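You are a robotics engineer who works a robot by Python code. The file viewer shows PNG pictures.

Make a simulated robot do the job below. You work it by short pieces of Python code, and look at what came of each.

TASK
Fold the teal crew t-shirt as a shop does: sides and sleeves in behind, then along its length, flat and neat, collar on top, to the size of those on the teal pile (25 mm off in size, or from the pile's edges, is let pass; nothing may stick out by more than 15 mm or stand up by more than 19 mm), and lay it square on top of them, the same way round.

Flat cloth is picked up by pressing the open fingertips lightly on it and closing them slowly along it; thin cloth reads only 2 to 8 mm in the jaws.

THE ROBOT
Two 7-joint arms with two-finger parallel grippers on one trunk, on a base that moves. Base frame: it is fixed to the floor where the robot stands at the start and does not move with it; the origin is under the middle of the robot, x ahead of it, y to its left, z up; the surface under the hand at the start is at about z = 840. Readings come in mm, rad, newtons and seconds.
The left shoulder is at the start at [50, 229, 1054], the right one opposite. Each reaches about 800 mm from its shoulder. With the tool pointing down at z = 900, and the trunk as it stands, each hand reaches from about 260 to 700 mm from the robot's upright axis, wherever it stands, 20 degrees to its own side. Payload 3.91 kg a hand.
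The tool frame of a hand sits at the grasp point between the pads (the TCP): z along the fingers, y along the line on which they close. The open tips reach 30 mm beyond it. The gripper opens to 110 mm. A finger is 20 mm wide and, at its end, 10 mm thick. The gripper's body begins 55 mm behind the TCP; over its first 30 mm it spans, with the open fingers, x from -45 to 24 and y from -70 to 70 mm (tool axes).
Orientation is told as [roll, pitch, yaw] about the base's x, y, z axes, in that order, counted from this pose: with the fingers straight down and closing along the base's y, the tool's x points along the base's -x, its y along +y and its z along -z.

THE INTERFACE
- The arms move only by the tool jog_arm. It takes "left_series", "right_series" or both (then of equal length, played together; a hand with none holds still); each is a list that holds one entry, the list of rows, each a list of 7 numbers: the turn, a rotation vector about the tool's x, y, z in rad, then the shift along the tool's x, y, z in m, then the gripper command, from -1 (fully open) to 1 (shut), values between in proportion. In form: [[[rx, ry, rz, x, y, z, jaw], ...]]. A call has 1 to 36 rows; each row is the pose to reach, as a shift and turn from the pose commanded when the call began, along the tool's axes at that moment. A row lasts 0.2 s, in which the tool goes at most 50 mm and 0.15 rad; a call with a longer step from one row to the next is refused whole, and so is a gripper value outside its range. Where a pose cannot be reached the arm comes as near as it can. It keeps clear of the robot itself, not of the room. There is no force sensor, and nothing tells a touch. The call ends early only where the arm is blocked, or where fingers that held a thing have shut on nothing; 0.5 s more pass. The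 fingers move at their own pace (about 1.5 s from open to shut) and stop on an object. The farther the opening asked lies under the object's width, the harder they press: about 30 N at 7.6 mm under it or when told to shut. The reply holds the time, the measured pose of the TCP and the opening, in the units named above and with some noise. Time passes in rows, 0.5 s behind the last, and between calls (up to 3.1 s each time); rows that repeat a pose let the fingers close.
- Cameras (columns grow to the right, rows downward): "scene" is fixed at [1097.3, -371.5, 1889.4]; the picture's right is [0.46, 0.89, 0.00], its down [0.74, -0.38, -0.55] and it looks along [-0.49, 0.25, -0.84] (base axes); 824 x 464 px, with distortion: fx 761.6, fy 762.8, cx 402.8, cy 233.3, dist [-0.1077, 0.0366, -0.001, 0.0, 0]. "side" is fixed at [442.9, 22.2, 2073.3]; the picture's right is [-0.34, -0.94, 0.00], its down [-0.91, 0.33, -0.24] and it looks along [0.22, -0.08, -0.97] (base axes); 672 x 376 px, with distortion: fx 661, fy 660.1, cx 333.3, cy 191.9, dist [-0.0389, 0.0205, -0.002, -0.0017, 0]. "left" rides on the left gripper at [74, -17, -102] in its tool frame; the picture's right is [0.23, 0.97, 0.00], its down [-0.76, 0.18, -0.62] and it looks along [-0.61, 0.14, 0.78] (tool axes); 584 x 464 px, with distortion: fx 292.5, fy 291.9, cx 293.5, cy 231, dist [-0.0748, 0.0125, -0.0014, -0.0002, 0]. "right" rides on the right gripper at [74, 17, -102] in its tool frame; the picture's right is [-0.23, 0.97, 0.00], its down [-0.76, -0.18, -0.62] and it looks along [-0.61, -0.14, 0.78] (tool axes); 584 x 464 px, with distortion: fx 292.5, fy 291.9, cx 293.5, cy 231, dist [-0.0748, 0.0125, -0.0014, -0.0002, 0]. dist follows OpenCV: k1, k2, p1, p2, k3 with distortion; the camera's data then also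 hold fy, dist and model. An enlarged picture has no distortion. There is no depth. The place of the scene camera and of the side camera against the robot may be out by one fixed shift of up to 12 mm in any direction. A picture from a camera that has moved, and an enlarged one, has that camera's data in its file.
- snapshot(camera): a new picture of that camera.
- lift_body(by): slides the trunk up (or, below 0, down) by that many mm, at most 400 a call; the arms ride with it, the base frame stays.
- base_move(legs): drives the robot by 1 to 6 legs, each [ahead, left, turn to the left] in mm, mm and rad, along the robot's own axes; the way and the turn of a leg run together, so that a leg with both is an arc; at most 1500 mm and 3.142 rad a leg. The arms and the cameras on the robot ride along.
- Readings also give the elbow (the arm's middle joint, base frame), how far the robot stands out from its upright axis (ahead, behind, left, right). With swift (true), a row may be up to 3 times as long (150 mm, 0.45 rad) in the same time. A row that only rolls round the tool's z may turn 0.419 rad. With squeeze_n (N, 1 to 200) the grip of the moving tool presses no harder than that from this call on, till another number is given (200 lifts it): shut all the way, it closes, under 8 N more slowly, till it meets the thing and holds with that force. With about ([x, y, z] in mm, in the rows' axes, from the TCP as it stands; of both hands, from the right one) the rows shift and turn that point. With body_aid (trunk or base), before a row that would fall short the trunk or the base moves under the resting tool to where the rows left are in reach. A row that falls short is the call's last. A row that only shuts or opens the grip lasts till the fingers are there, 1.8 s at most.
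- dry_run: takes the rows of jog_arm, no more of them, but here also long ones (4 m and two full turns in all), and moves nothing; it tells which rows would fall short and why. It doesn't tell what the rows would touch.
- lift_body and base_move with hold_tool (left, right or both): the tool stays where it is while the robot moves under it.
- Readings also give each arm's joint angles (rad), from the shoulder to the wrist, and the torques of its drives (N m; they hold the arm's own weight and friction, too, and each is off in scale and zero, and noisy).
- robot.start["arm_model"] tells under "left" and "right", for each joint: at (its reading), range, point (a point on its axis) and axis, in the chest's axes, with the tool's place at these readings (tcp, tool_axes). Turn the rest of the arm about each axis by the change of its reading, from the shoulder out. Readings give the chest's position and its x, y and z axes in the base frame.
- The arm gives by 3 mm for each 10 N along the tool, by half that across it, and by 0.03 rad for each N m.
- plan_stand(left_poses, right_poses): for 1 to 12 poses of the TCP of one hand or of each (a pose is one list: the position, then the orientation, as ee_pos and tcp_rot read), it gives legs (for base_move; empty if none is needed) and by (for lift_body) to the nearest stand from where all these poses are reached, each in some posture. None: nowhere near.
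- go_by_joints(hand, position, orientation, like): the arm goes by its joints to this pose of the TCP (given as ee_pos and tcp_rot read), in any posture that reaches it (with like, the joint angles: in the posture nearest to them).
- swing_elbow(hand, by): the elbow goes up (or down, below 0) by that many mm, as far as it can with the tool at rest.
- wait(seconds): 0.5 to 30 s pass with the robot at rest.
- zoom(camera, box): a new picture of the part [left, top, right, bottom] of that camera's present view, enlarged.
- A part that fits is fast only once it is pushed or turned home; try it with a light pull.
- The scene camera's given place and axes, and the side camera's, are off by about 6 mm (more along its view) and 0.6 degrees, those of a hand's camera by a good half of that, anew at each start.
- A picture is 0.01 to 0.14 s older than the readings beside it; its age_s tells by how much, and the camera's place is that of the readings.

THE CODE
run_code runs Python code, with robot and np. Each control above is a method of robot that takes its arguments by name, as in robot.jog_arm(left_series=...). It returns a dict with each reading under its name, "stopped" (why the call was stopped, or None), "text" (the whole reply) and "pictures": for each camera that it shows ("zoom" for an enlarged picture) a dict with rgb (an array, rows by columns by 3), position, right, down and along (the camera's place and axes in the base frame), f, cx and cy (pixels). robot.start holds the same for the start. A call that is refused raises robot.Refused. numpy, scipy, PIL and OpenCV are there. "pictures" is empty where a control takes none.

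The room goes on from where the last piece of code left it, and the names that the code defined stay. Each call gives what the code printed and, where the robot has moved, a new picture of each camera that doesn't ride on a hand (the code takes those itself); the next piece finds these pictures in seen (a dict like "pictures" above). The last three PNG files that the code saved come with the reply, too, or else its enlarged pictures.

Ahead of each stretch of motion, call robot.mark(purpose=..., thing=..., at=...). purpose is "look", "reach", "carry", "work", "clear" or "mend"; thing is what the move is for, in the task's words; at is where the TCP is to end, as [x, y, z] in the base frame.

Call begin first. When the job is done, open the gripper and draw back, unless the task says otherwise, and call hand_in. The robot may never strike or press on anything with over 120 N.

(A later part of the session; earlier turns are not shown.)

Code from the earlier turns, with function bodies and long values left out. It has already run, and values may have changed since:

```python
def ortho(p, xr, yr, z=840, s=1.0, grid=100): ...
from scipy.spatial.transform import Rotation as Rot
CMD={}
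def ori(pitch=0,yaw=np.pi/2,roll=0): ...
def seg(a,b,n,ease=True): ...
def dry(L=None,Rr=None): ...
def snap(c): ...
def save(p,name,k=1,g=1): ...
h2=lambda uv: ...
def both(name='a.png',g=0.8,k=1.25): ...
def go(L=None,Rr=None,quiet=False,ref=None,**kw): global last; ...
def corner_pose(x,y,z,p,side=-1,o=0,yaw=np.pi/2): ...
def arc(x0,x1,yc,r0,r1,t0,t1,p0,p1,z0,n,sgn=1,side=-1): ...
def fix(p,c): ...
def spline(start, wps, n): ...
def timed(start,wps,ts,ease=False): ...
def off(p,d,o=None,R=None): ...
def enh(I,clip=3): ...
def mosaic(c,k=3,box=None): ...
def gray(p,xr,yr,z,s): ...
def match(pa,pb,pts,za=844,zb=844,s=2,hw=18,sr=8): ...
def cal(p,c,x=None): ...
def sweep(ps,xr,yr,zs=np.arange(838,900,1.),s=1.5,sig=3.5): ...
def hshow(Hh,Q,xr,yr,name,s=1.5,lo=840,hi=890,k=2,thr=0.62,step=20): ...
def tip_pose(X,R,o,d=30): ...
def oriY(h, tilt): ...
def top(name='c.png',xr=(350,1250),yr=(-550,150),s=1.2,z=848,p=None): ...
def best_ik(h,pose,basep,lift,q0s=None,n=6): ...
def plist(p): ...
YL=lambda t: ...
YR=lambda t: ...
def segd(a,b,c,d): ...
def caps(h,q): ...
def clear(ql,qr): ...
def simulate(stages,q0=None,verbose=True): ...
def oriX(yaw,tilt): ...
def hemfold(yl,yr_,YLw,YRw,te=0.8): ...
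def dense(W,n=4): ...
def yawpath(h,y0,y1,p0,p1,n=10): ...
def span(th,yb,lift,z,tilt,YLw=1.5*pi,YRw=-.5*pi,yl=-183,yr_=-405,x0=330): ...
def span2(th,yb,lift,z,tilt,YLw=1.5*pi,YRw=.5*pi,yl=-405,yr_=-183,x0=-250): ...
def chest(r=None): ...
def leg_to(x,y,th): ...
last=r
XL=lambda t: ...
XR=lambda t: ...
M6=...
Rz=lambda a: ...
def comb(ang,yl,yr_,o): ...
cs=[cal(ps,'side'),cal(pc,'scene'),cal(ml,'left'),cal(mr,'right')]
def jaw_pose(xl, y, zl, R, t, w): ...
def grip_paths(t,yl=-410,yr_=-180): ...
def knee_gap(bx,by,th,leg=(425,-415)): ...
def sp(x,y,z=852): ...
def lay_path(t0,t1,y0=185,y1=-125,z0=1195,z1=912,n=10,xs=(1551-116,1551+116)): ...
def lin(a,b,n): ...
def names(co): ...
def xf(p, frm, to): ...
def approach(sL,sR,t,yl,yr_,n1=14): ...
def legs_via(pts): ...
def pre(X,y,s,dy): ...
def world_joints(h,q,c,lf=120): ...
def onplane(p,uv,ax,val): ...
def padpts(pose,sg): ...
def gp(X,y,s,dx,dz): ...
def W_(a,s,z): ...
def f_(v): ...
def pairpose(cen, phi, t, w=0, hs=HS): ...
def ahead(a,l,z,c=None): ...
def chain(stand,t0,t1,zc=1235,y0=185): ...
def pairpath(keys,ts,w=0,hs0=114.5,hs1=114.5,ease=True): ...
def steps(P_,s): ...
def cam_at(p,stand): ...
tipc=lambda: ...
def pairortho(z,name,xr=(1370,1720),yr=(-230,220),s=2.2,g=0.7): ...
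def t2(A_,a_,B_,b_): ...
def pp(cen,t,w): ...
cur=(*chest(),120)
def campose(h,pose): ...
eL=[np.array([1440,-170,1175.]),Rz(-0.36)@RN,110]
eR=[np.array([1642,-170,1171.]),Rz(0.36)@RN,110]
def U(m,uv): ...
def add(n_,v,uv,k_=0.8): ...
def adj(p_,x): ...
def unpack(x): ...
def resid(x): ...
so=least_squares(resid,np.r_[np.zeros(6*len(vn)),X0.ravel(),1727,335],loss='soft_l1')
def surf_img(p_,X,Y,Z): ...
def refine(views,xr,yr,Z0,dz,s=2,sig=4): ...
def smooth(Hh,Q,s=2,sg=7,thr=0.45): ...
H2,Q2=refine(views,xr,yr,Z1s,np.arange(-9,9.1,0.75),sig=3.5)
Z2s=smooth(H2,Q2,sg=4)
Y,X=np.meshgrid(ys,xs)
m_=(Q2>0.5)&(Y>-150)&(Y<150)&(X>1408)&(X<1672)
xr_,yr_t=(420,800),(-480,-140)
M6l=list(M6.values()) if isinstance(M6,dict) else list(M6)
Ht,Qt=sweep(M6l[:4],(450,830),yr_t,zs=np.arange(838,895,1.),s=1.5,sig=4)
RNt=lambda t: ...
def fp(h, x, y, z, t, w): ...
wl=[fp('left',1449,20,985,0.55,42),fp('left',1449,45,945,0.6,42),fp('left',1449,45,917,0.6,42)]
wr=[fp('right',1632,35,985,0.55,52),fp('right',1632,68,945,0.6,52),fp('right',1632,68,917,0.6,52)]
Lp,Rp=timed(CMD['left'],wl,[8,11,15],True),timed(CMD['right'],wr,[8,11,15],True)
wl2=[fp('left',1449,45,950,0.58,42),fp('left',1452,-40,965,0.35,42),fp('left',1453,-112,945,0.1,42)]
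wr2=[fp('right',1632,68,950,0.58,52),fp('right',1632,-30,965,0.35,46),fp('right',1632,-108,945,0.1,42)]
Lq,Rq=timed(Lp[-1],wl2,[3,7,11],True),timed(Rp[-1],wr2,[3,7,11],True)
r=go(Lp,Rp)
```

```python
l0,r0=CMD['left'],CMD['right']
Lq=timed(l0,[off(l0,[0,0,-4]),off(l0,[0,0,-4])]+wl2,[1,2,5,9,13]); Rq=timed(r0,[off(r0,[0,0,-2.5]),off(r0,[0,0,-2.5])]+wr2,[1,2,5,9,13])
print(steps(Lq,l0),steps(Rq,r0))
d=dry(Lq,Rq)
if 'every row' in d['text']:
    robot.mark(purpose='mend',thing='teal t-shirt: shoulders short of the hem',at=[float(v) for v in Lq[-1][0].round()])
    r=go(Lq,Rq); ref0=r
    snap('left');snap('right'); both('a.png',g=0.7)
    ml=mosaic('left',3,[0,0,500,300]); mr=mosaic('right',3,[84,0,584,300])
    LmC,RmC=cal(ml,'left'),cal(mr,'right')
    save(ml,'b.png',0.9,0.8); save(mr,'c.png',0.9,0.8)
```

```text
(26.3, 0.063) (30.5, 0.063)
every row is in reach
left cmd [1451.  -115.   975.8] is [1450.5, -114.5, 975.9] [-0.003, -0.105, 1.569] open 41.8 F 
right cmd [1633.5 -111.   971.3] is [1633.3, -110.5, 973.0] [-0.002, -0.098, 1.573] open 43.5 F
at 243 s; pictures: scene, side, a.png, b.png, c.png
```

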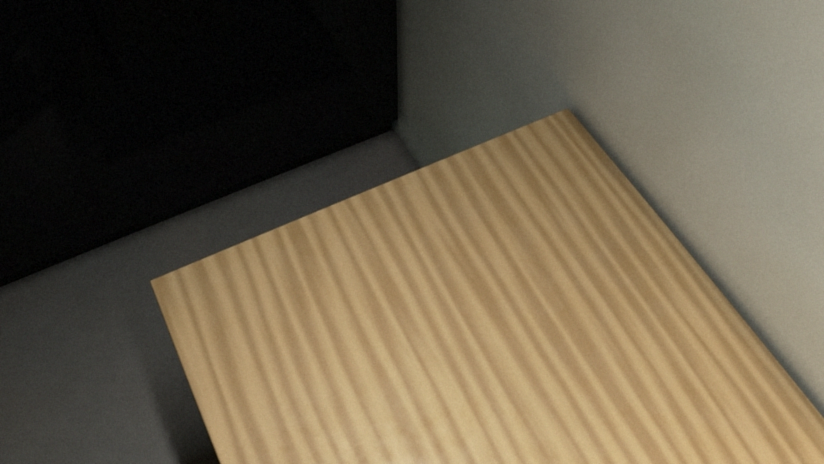

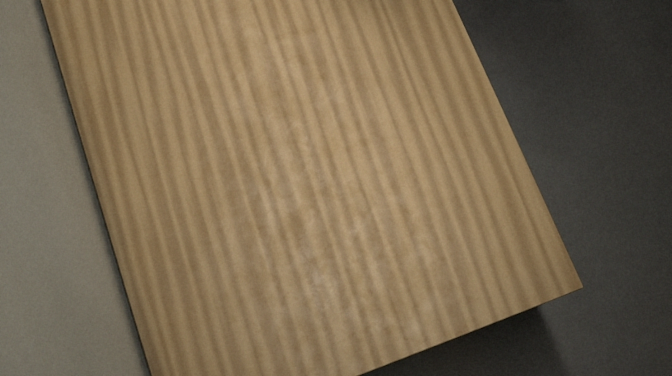

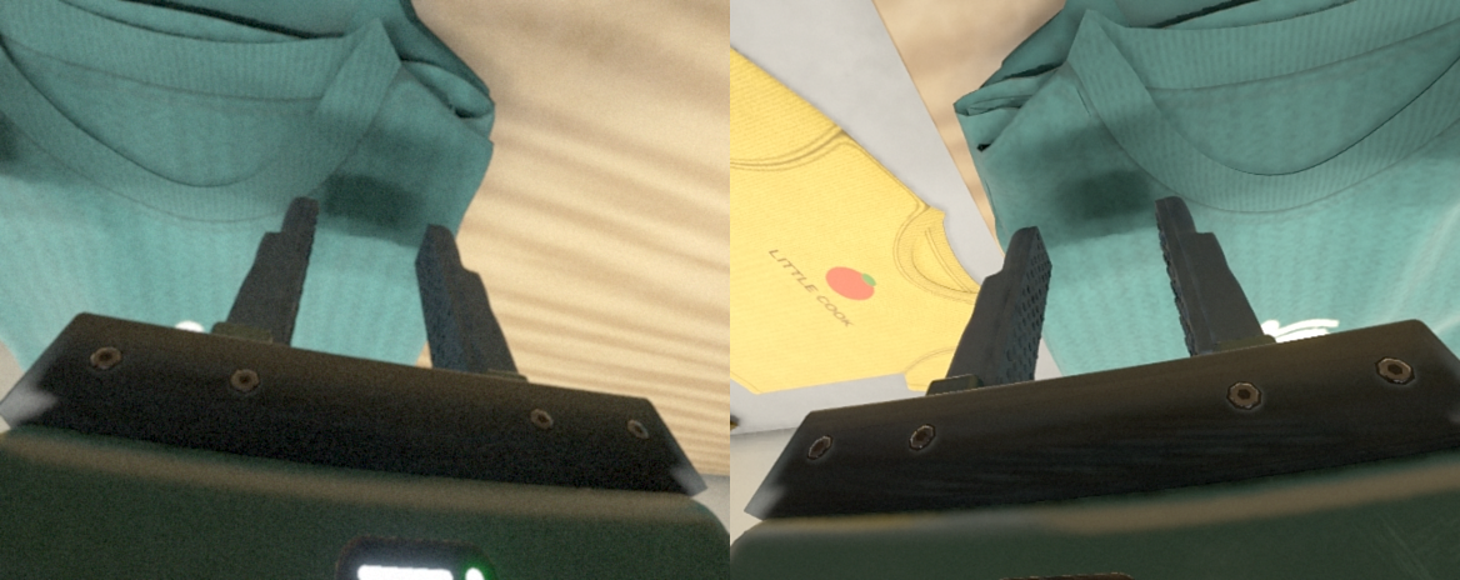

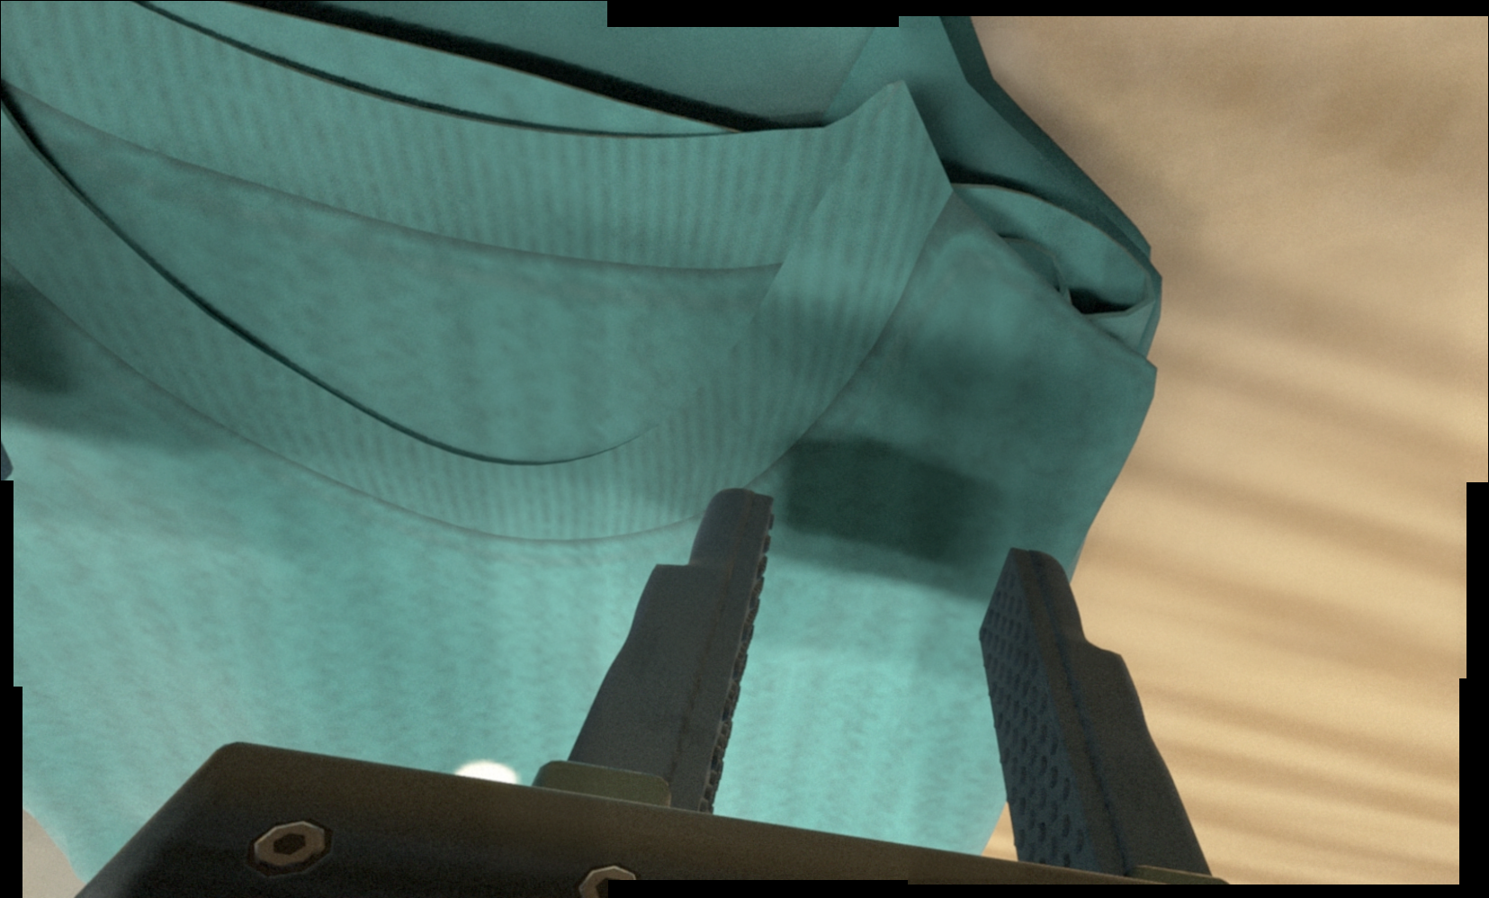

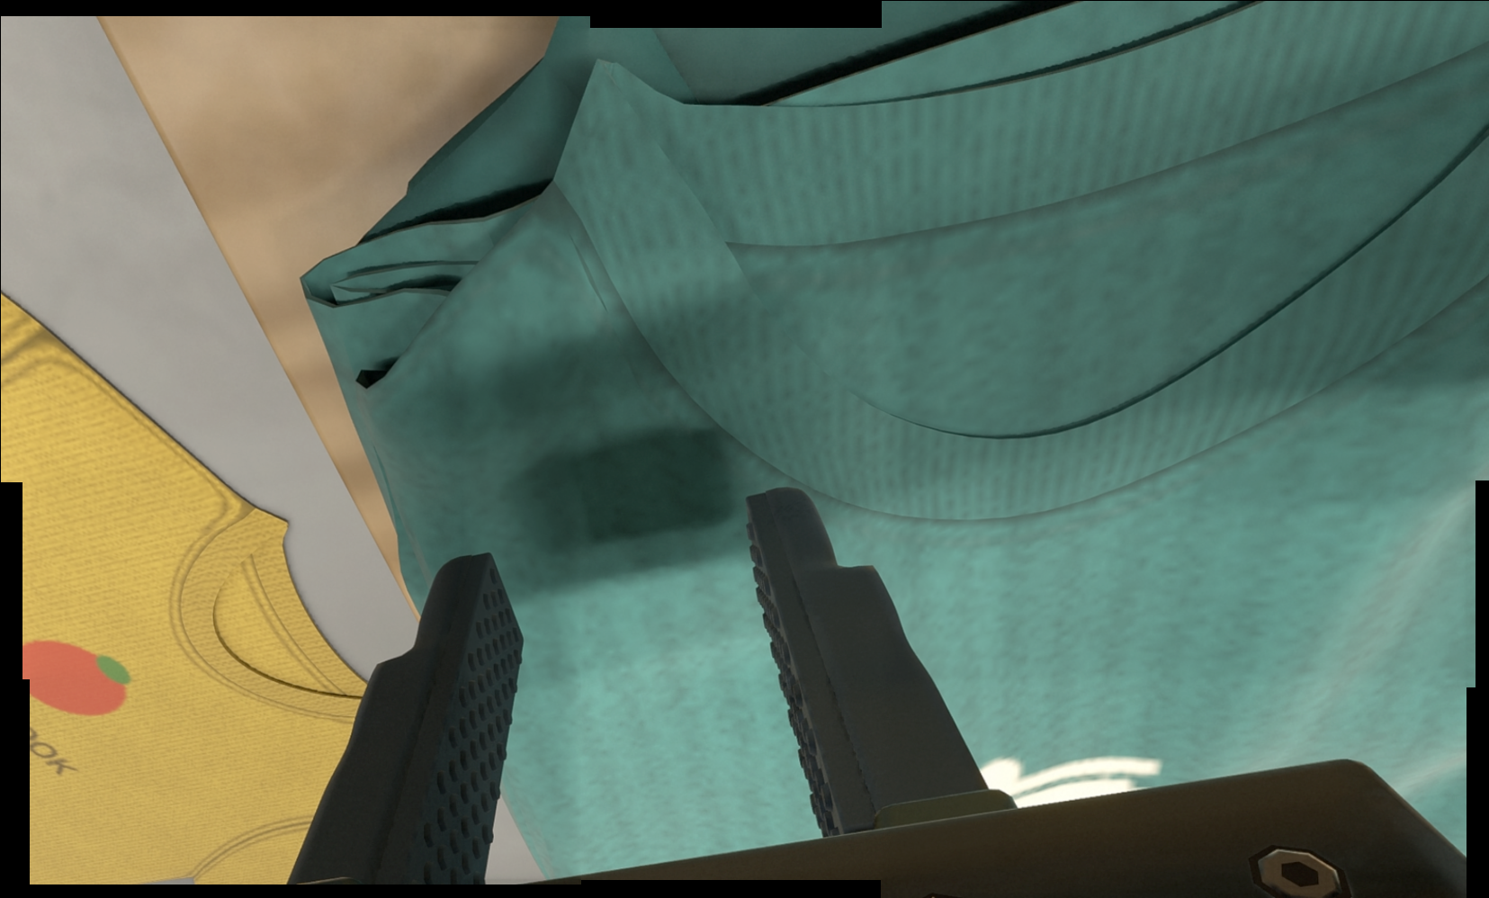

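```python
l0,r0=CMD['left'],CMD['right']
Lq=timed(l0,[fp('left',1453,-112,914.5,0.1,42),fp('left',1453,-112,914.5,0.1,42),fp('left',1453,-119,914.5,0.1,42)],[4,5,8])
Rq=timed(r0,[fp('right',1632,-108,913.5,0.1,42),fp('right',1632,-108,913.5,0.1,42),fp('right',1632,-117,913.5,0.1,42)],[4,5,8])
d=dry(Lq,Rq)
def collar_ortho(A_,B_,z=906):
    return np.hstack([np.array(ortho(A_,(1390,1560),(-200,-110),z=z,s=4.5,grid=10)),np.array(ortho(B_,(1530,1700),(-200,-110),z=z,s=4.5,grid=10))])
if 'every row' in d['text']:
    robot.mark(purpose='mend',thing='teal t-shirt: shoulders short of the hem',at=[float(v) for v in Lq[-1][0].round()])
    r=go(Lq,Rq,ref=ref0)
    ml=mosaic('left',3,[0,0,500,260]); mr=mosaic('right',3,[84,0,584,260])
    LmD,RmD=cal(ml,'left'),cal(mr,'right')
    both('a.png',g=0.7)
    save(np.hstack([collar_ortho(LmC,RmC),collar_ortho(LmD,RmD)]),'b.png',1,0.7)
```

```text
every row is in reach
left cmd [1451.  -122.   945.3] is [1451.1, -121.5, 945.9] [-0.003, -0.105, 1.569] open 41.8 F [ 1.6  1.8 -0.8]
right cmd [1633.5 -120.   939.8] is [1633.2, -119.4, 941.2] [-0.002, -0.098, 1.573] open 41.4 F [-1.4  2.  -1.7]
at 245 s; pictures: scene, side, a.png, b.png
```

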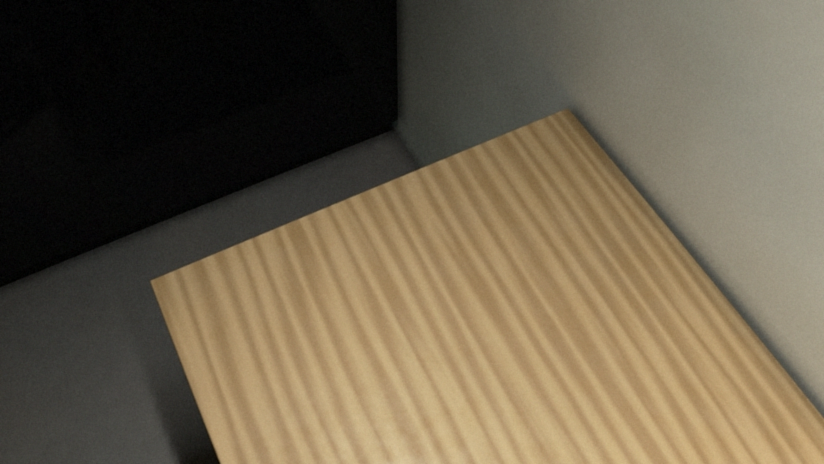

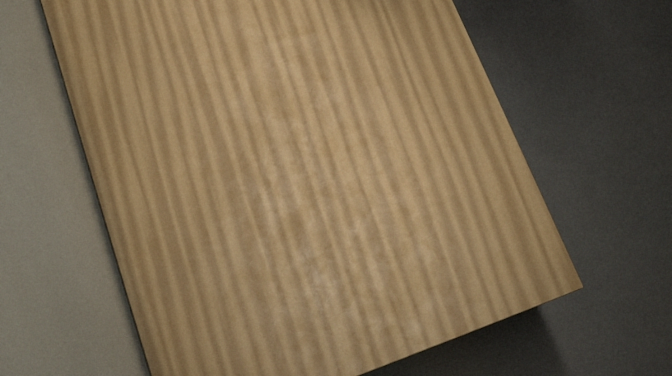

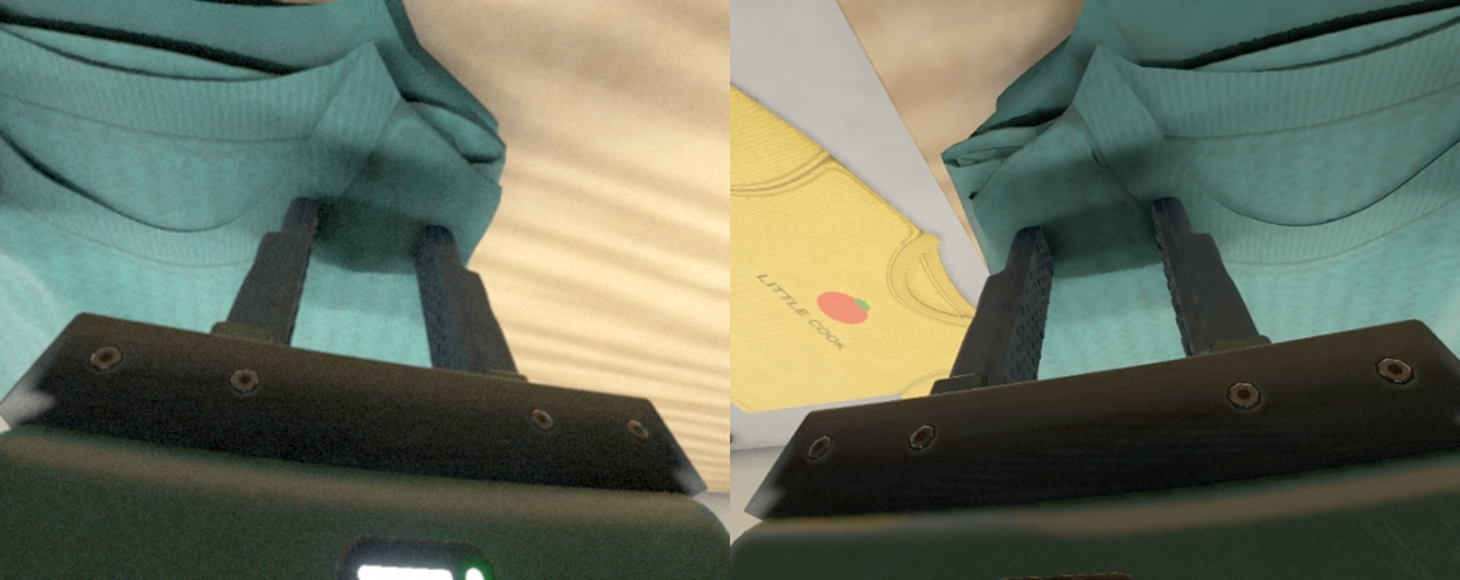

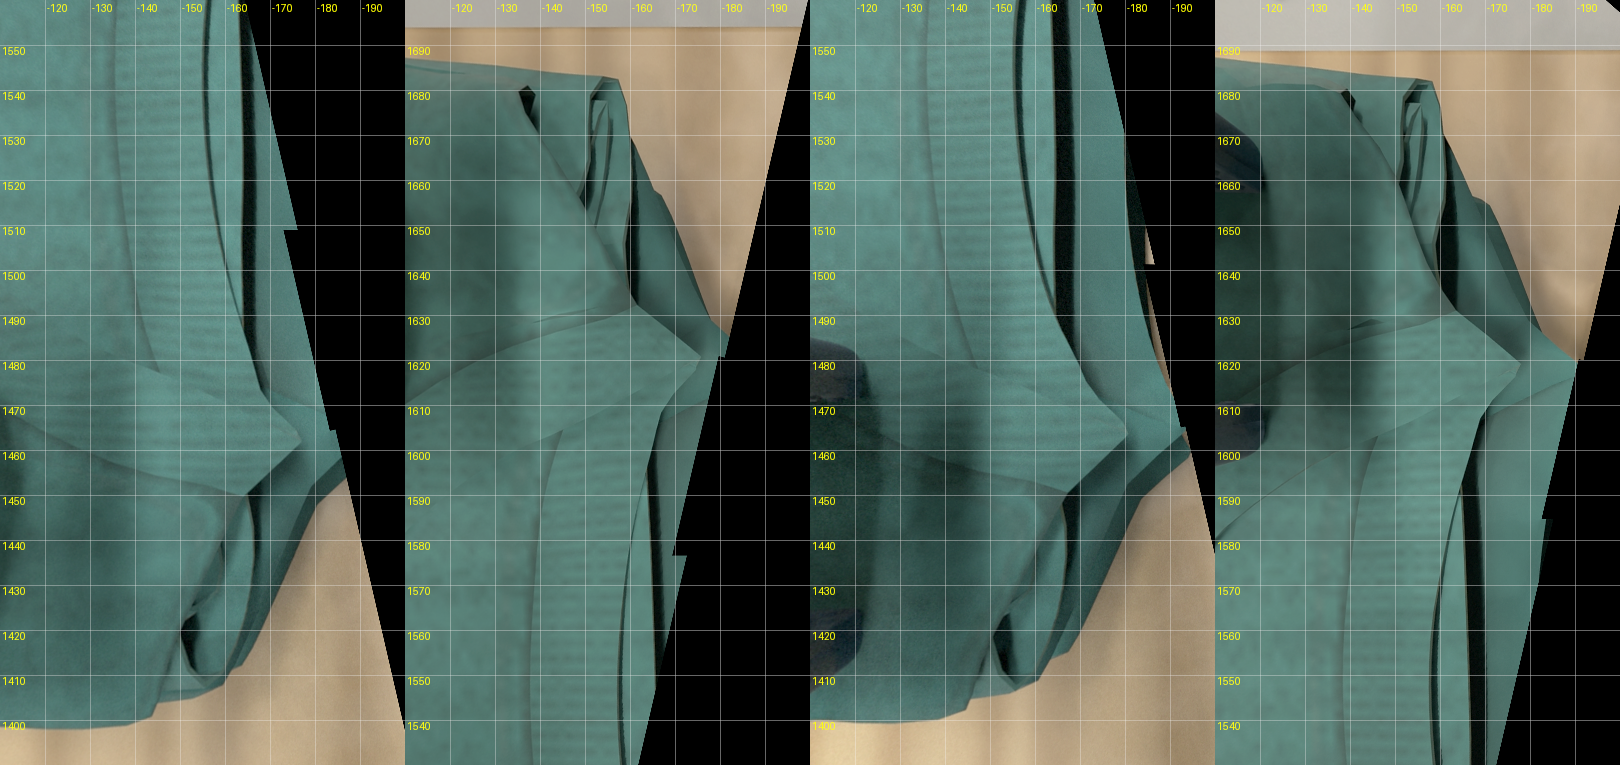

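```python
l0,r0=CMD['left'],CMD['right']; ref1=last
Lq=timed(l0,[off(l0,[0,0,-3.5]),off(l0,[0,0,-3.5]),off(l0,[0,-7,-3.5])],[1,2,5])
Rq=timed(r0,[off(r0,[0,0,-3.5]),off(r0,[0,0,-3.5]),off(r0,[0,-8,-3.5])],[1,2,5])
d=dry(Lq,Rq)
if 'every row' in d['text']:
    robot.mark(purpose='mend',thing='teal t-shirt: shoulders short of the hem',at=[float(v) for v in Lq[-1][0].round()])
    r=go(Lq,Rq,ref=ref1)
    ml=mosaic('left',3,[0,0,500,260]); mr=mosaic('right',3,[84,0,584,260])
    LmE,RmE=cal(ml,'left'),cal(mr,'right')
    both('a.png',g=0.7)
    save(np.hstack([collar_ortho(LmD,RmD),collar_ortho(LmE,RmE)]),'b.png',1,0.7)
```

```text
every row is in reach
left cmd [1451.  -129.   941.8] is [1450.9, -128.0, 942.5] [-0.002, -0.106, 1.569] open 41.8 F [-0.8  0.2  1.7]
right cmd [1633.5 -128.   936.3] is [1633.1, -127.2, 937.8] [0.0, -0.098, 1.573] open 41.4 F [ 0.2 -0.9  1.6]
at 247 s; pictures: scene, side, a.png, b.png
```

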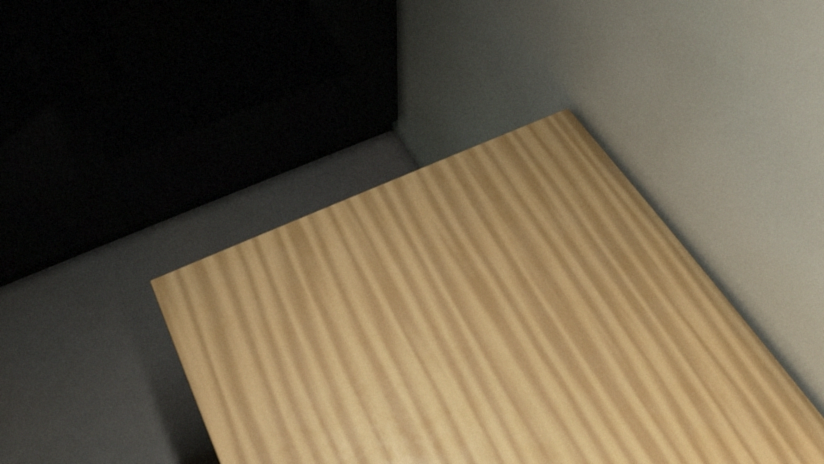

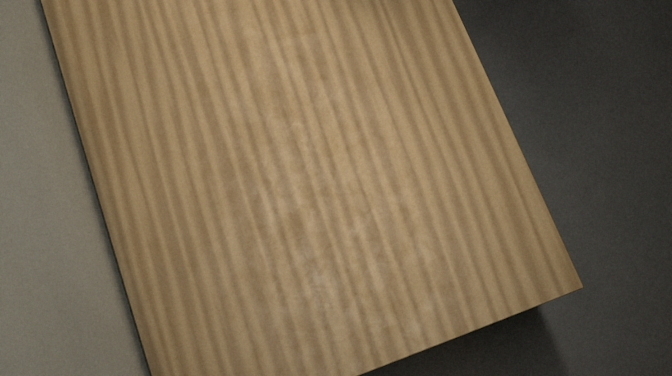

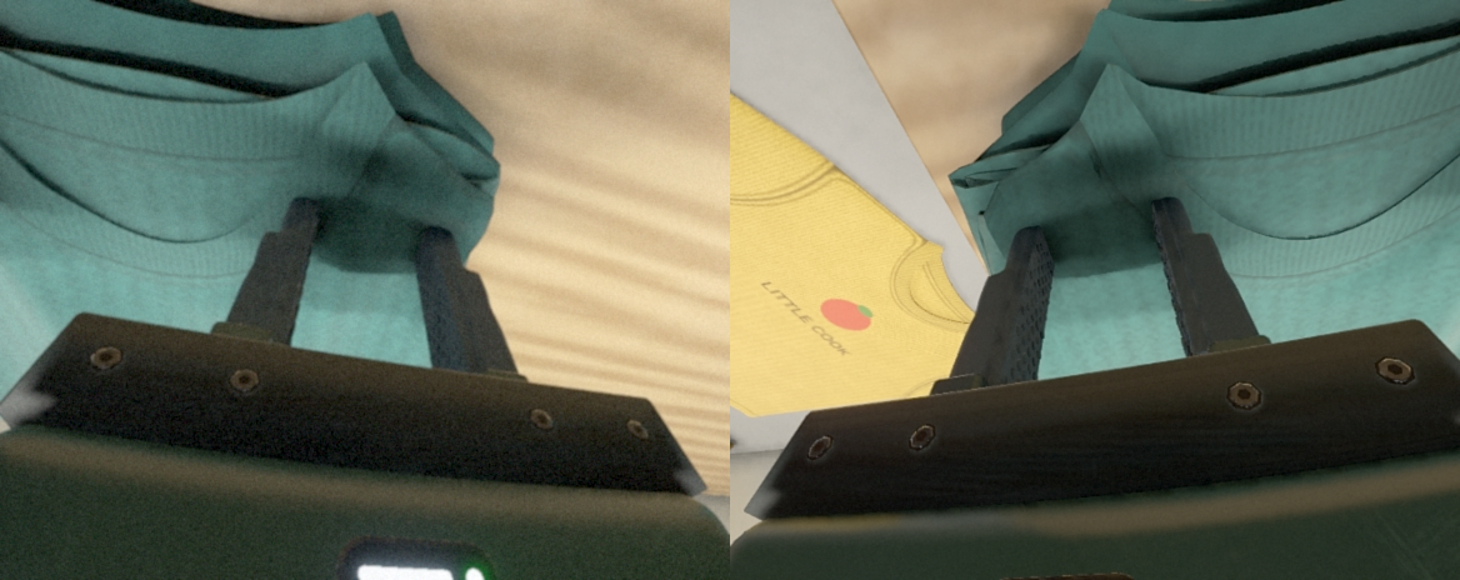

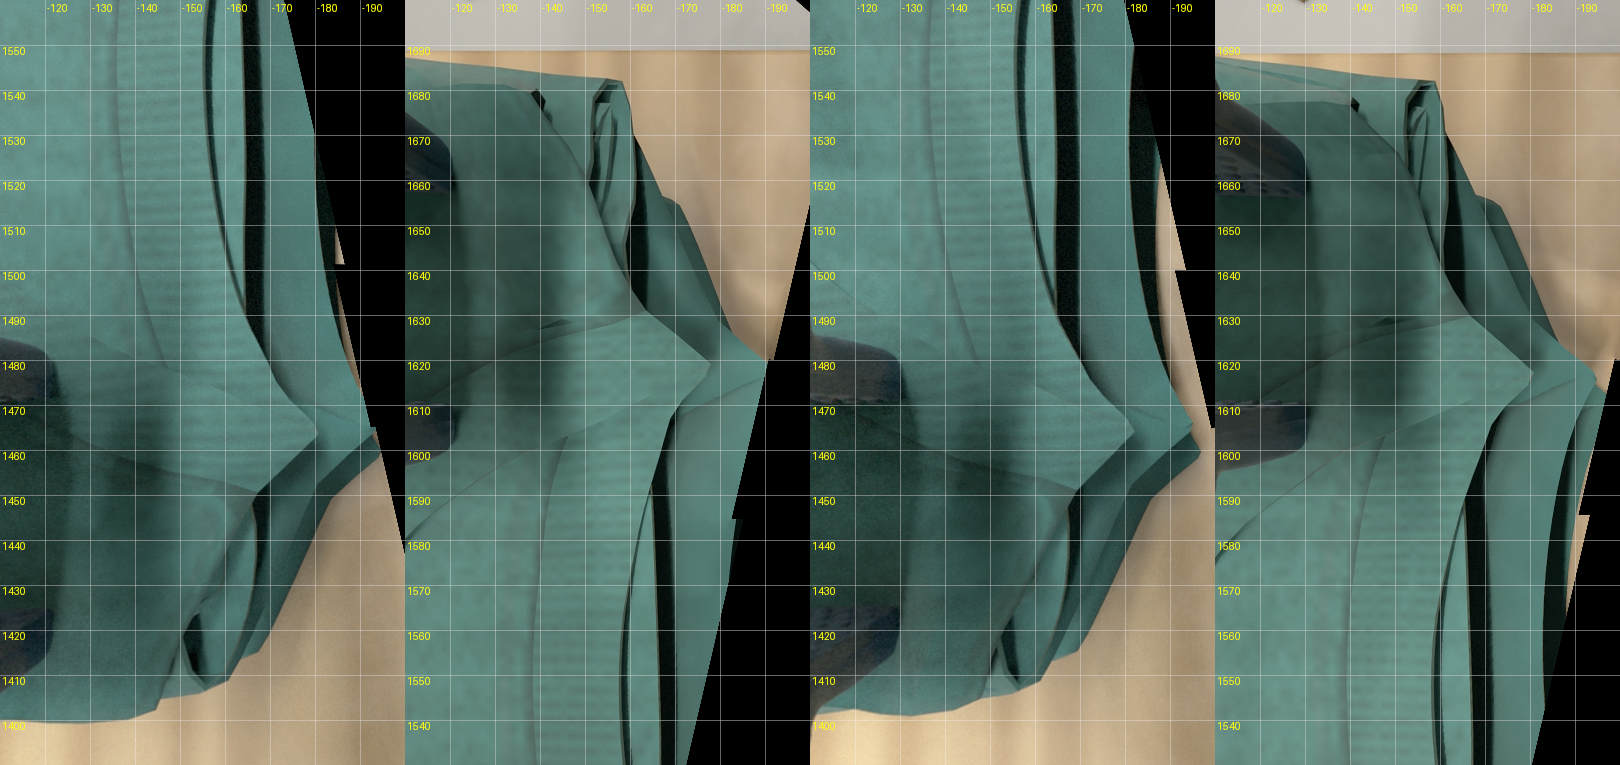

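```python
l0,r0=CMD['left'],CMD['right']
Lq=timed(l0,[off(l0,[0,0,-3]),off(l0,[0,0,-3]),off(l0,[0,-7,-3])],[1,2,5])
Rq=timed(r0,[off(r0,[0,0,-3.5]),off(r0,[0,0,-3.5]),off(r0,[0,-8,-3.5])],[1,2,5])
d=dry(Lq,Rq)
if 'every row' in d['text']:
    robot.mark(purpose='mend',thing='teal t-shirt: shoulders short of the hem',at=[float(v) for v in Lq[-1][0].round()])
    r=go(Lq,Rq,ref=ref1)
    ml=mosaic('left',3,[0,0,500,260]); mr=mosaic('right',3,[84,0,584,260])
    LmF,RmF=cal(ml,'left'),cal(mr,'right')
    both('a.png',g=0.7)
    save(np.hstack([collar_ortho(LmE,RmE),collar_ortho(LmF,RmF)]),'b.png',1,0.7)
```

```text
every row is in reach
left cmd [1451.  -136.   938.8] is [1450.8, -135.0, 940.2] [-0.002, -0.106, 1.569] open 41.8 F [-1.7 -0.3  3.1]
right cmd [1633.5 -136.   932.8] is [1633.8, -135.3, 935.0] [-0.002, -0.098, 1.573] open 41.4 F [0.1 0.7 3.1]
at 248 s; pictures: scene, side, a.png, b.png
```

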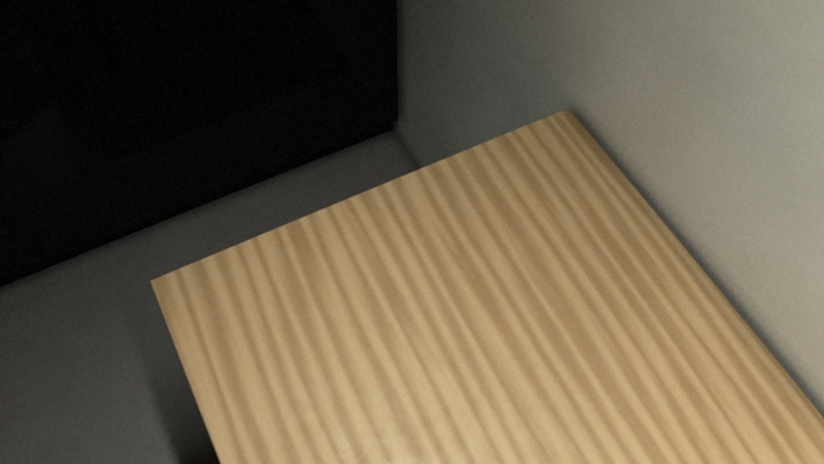

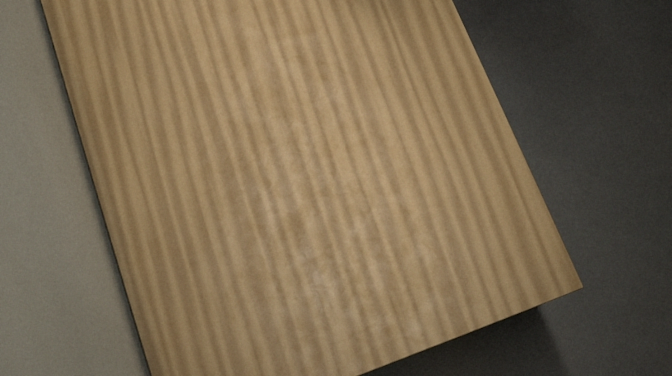

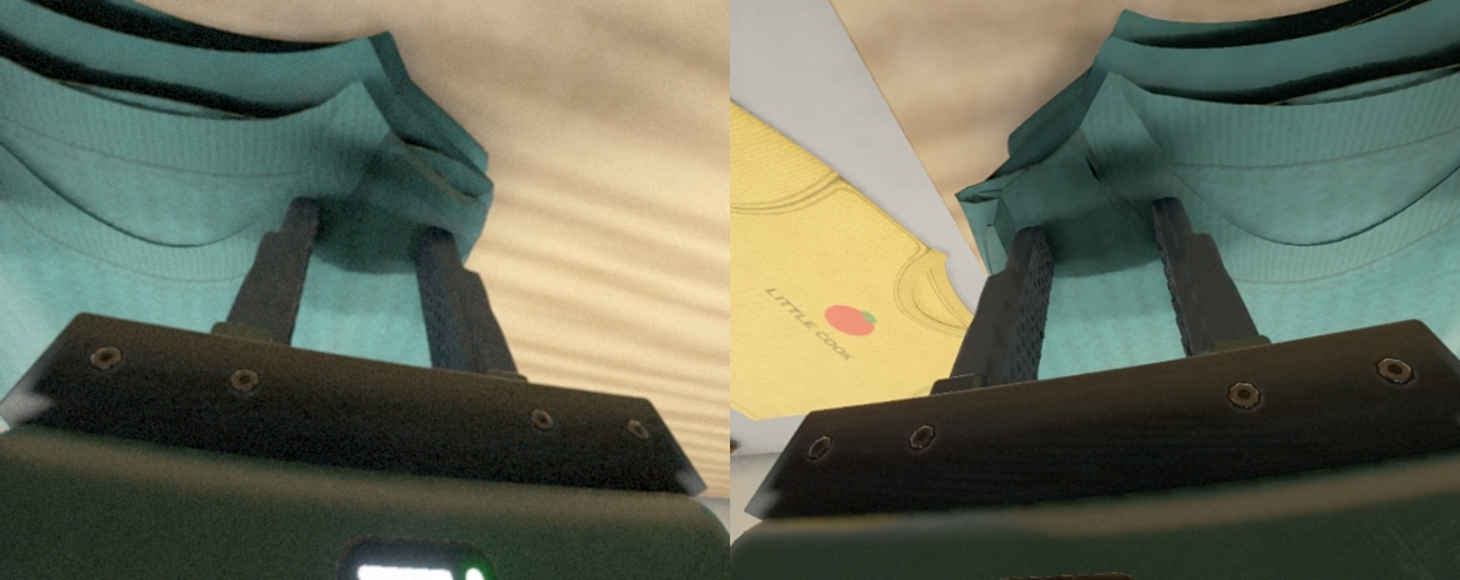

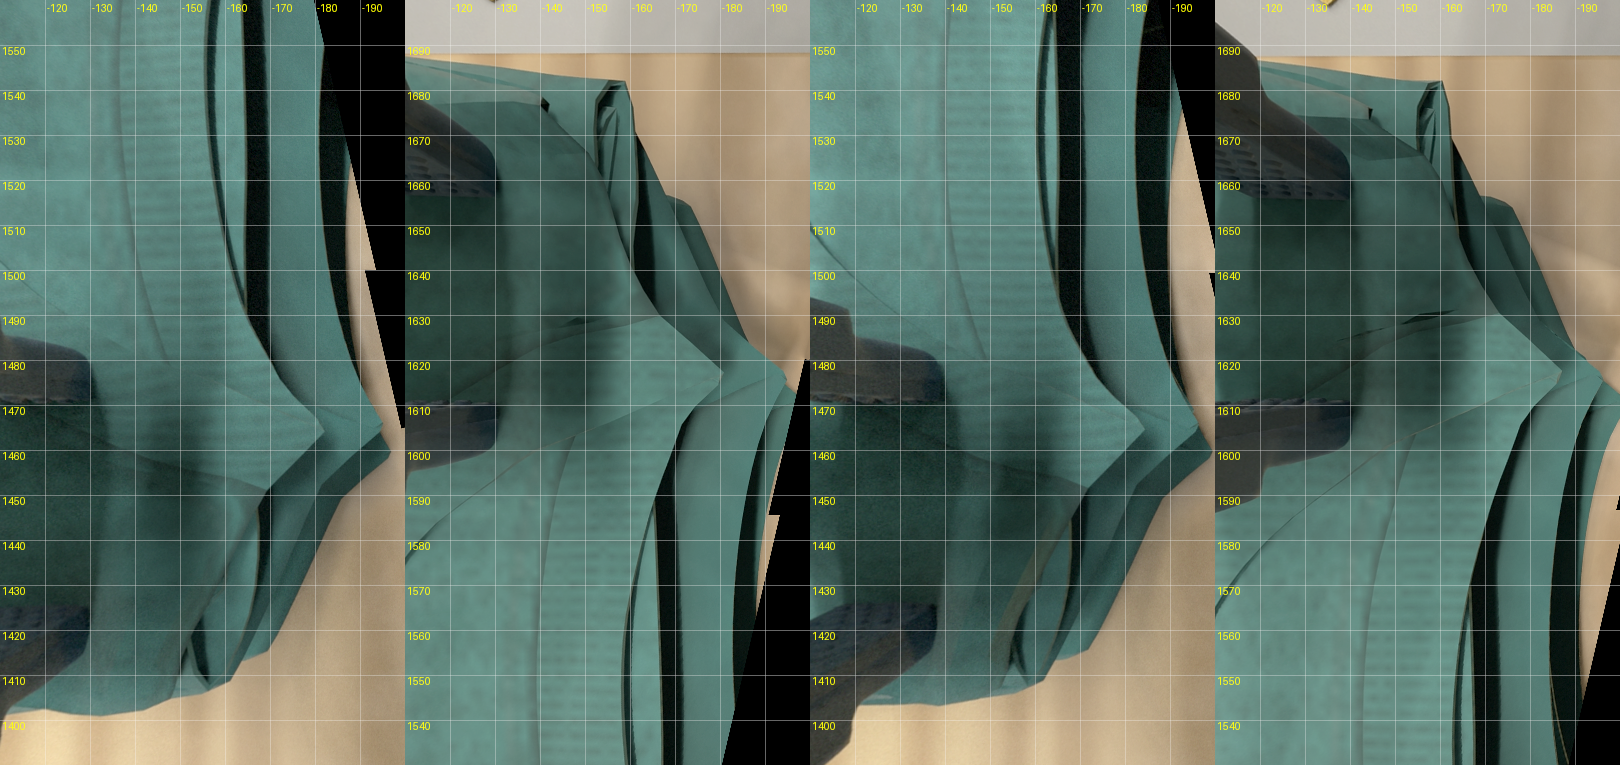

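```python
l0,r0=CMD['left'],CMD['right']
Lq=timed(l0,[off(l0,[0,-1,-1.5]),off(l0,[0,-6,-1.5]),off(l0,[0,-6,-1.5]),off(l0,[0,-6,12]),off(l0,[0,-6,40])],[1,3,4,6,8])
Rq=timed(r0,[off(r0,[0,-1,-0.5]),off(r0,[1,-8,-0.5]),off(r0,[1,-8,-0.5]),off(r0,[1,-8,13]),off(r0,[1,-8,41])],[1,3,4,6,8])
d=dry(Lq,Rq)
if 'every row' in d['text']:
    robot.mark(purpose='mend',thing='teal t-shirt: shoulders short of the hem',at=[float(v) for v in Lq[-1][0].round()])
    r=go(Lq,Rq,ref=ref1)
    ml=mosaic('left',3,[0,0,500,260]); mr=mosaic('right',3,[84,0,584,260])
    LmG,RmG=cal(ml,'left'),cal(mr,'right')
    both('a.png',g=0.7)
    save(np.hstack([collar_ortho(LmC,RmC),collar_ortho(LmG,RmG)]),'b.png',1,0.7)
```

```text
every row is in reach
left cmd [1451.  -142.   978.8] is [1451.1, -141.5, 979.9] [0.0, -0.098, 1.569] open 41.8 F [-1.3 -1.2  1.2]
right cmd [1634.5 -144.   973.8] is [1634.7, -143.9, 974.8] [0.0, -0.096, 1.573] open 41.4 F [ 2.  -2.8  3.8]
at 250 s; pictures: scene, side, a.png, b.png
```

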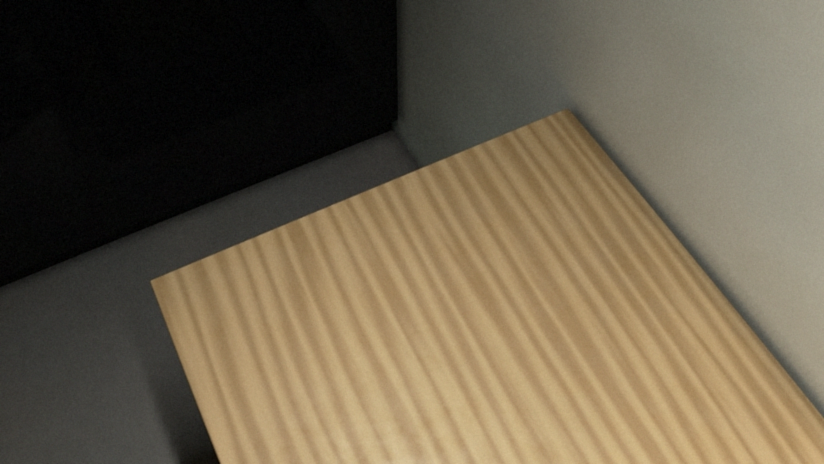

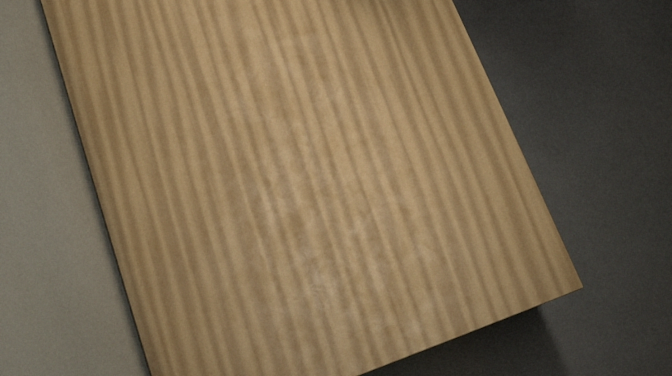

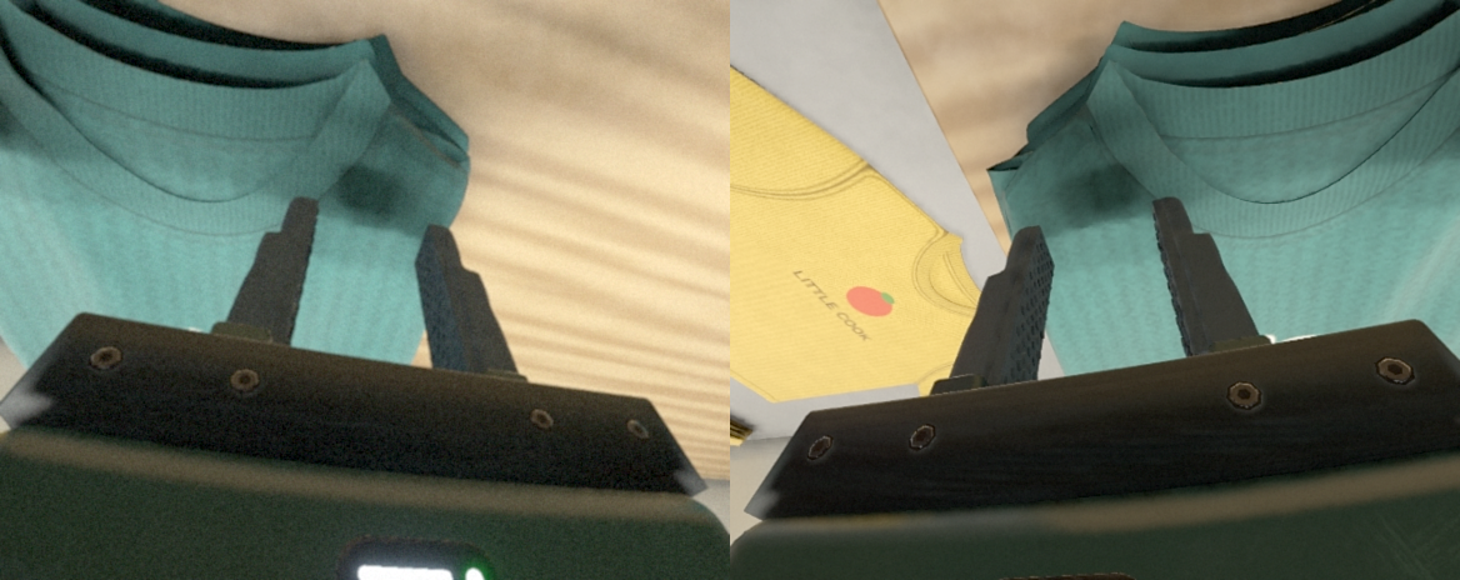

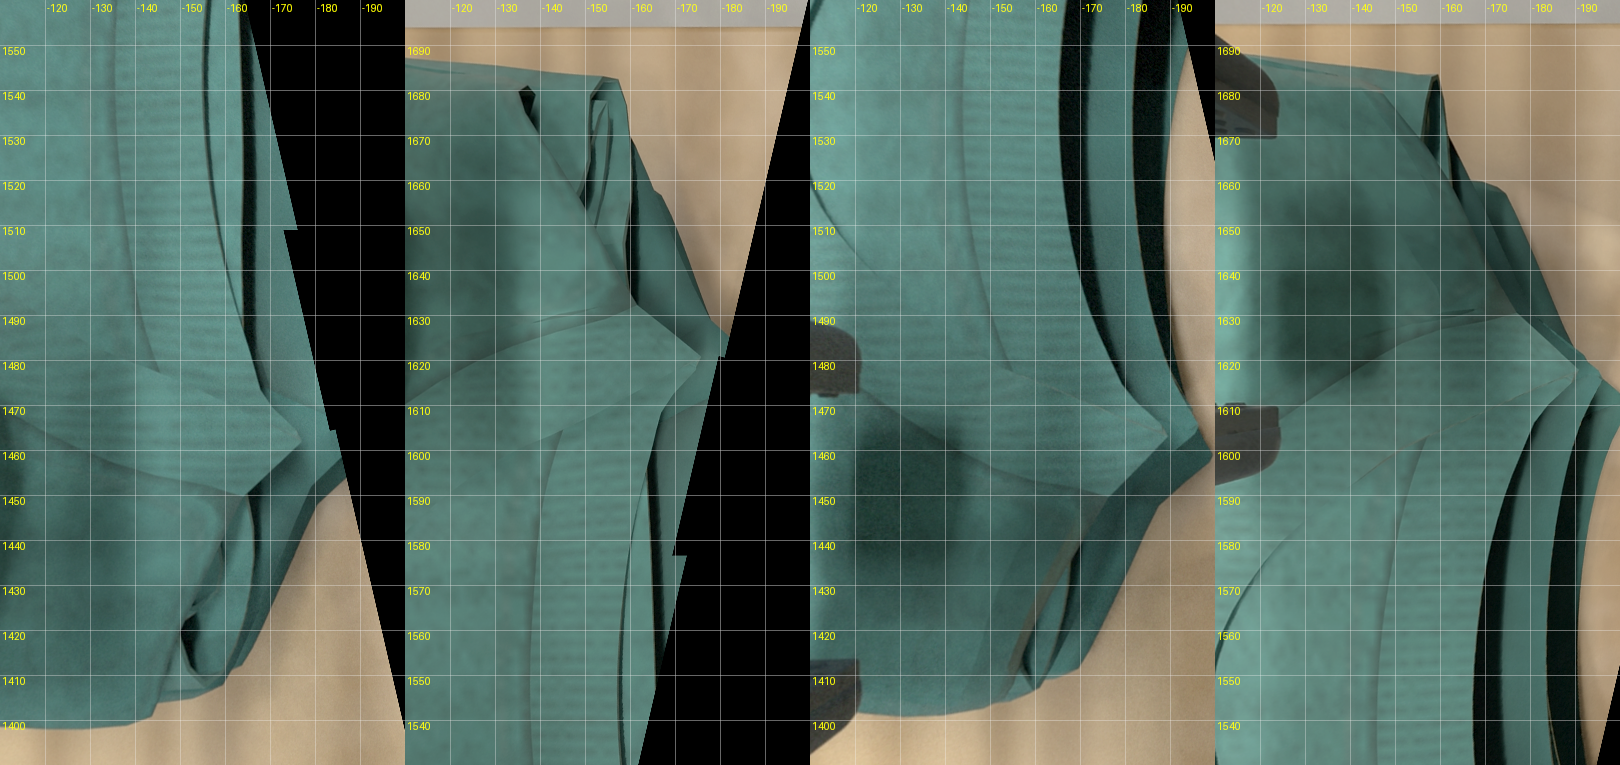

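```python
Lp,Rp=seg(CMD['left'],eL,9),seg(CMD['right'],eR,9)
d=dry(Lp,Rp)
if 'every row' in d['text']:
    robot.mark(purpose='clear',thing='teal t-shirt',at=[1440,-170,1175])
    r=go(Lp,Rp)
    ml=mosaic('left',4,[60,0,430,290]); mr=mosaic('right',4,[154,0,524,290])
    LH=adj(cal(ml,'left'),so.x[0:6]); RH=adj(cal(mr,'right'),so.x[6:12])
    xr,yr=(1385,1700),(-200,170)
    views=[LH,RH]
    H1,Q1=refine(views,xr,yr,925.,np.arange(-24,24,1.))
    Z1s=smooth(H1,Q1); H3,Q3=refine(views,xr,yr,Z1s,np.arange(-9,9.1,0.75),sig=3.5)
    hshow(H3,Q3,xr,yr,'a.png',s=2,lo=900,hi=950,k=1.7,thr=0.5,step=15)
    save(np.array(ml['rgb'])[::-1,::-1],'b.png',0.85,0.8); save(np.array(mr['rgb'])[::-1,::-1],'c.png',0.85,0.8)
```

```text
every row is in reach
left cmd [1440. -170. 1175.] is [1439.6, -168.7, 1175.6] [-0.005, -0.22, 1.215] open 109.4 F 
right cmd [1642. -170. 1171.] is [1642.3, -169.2, 1171.9] [0.002, -0.216, 1.93] open 110.1 F
at 253 s; pictures: scene, side, a.png, b.png, c.png
```

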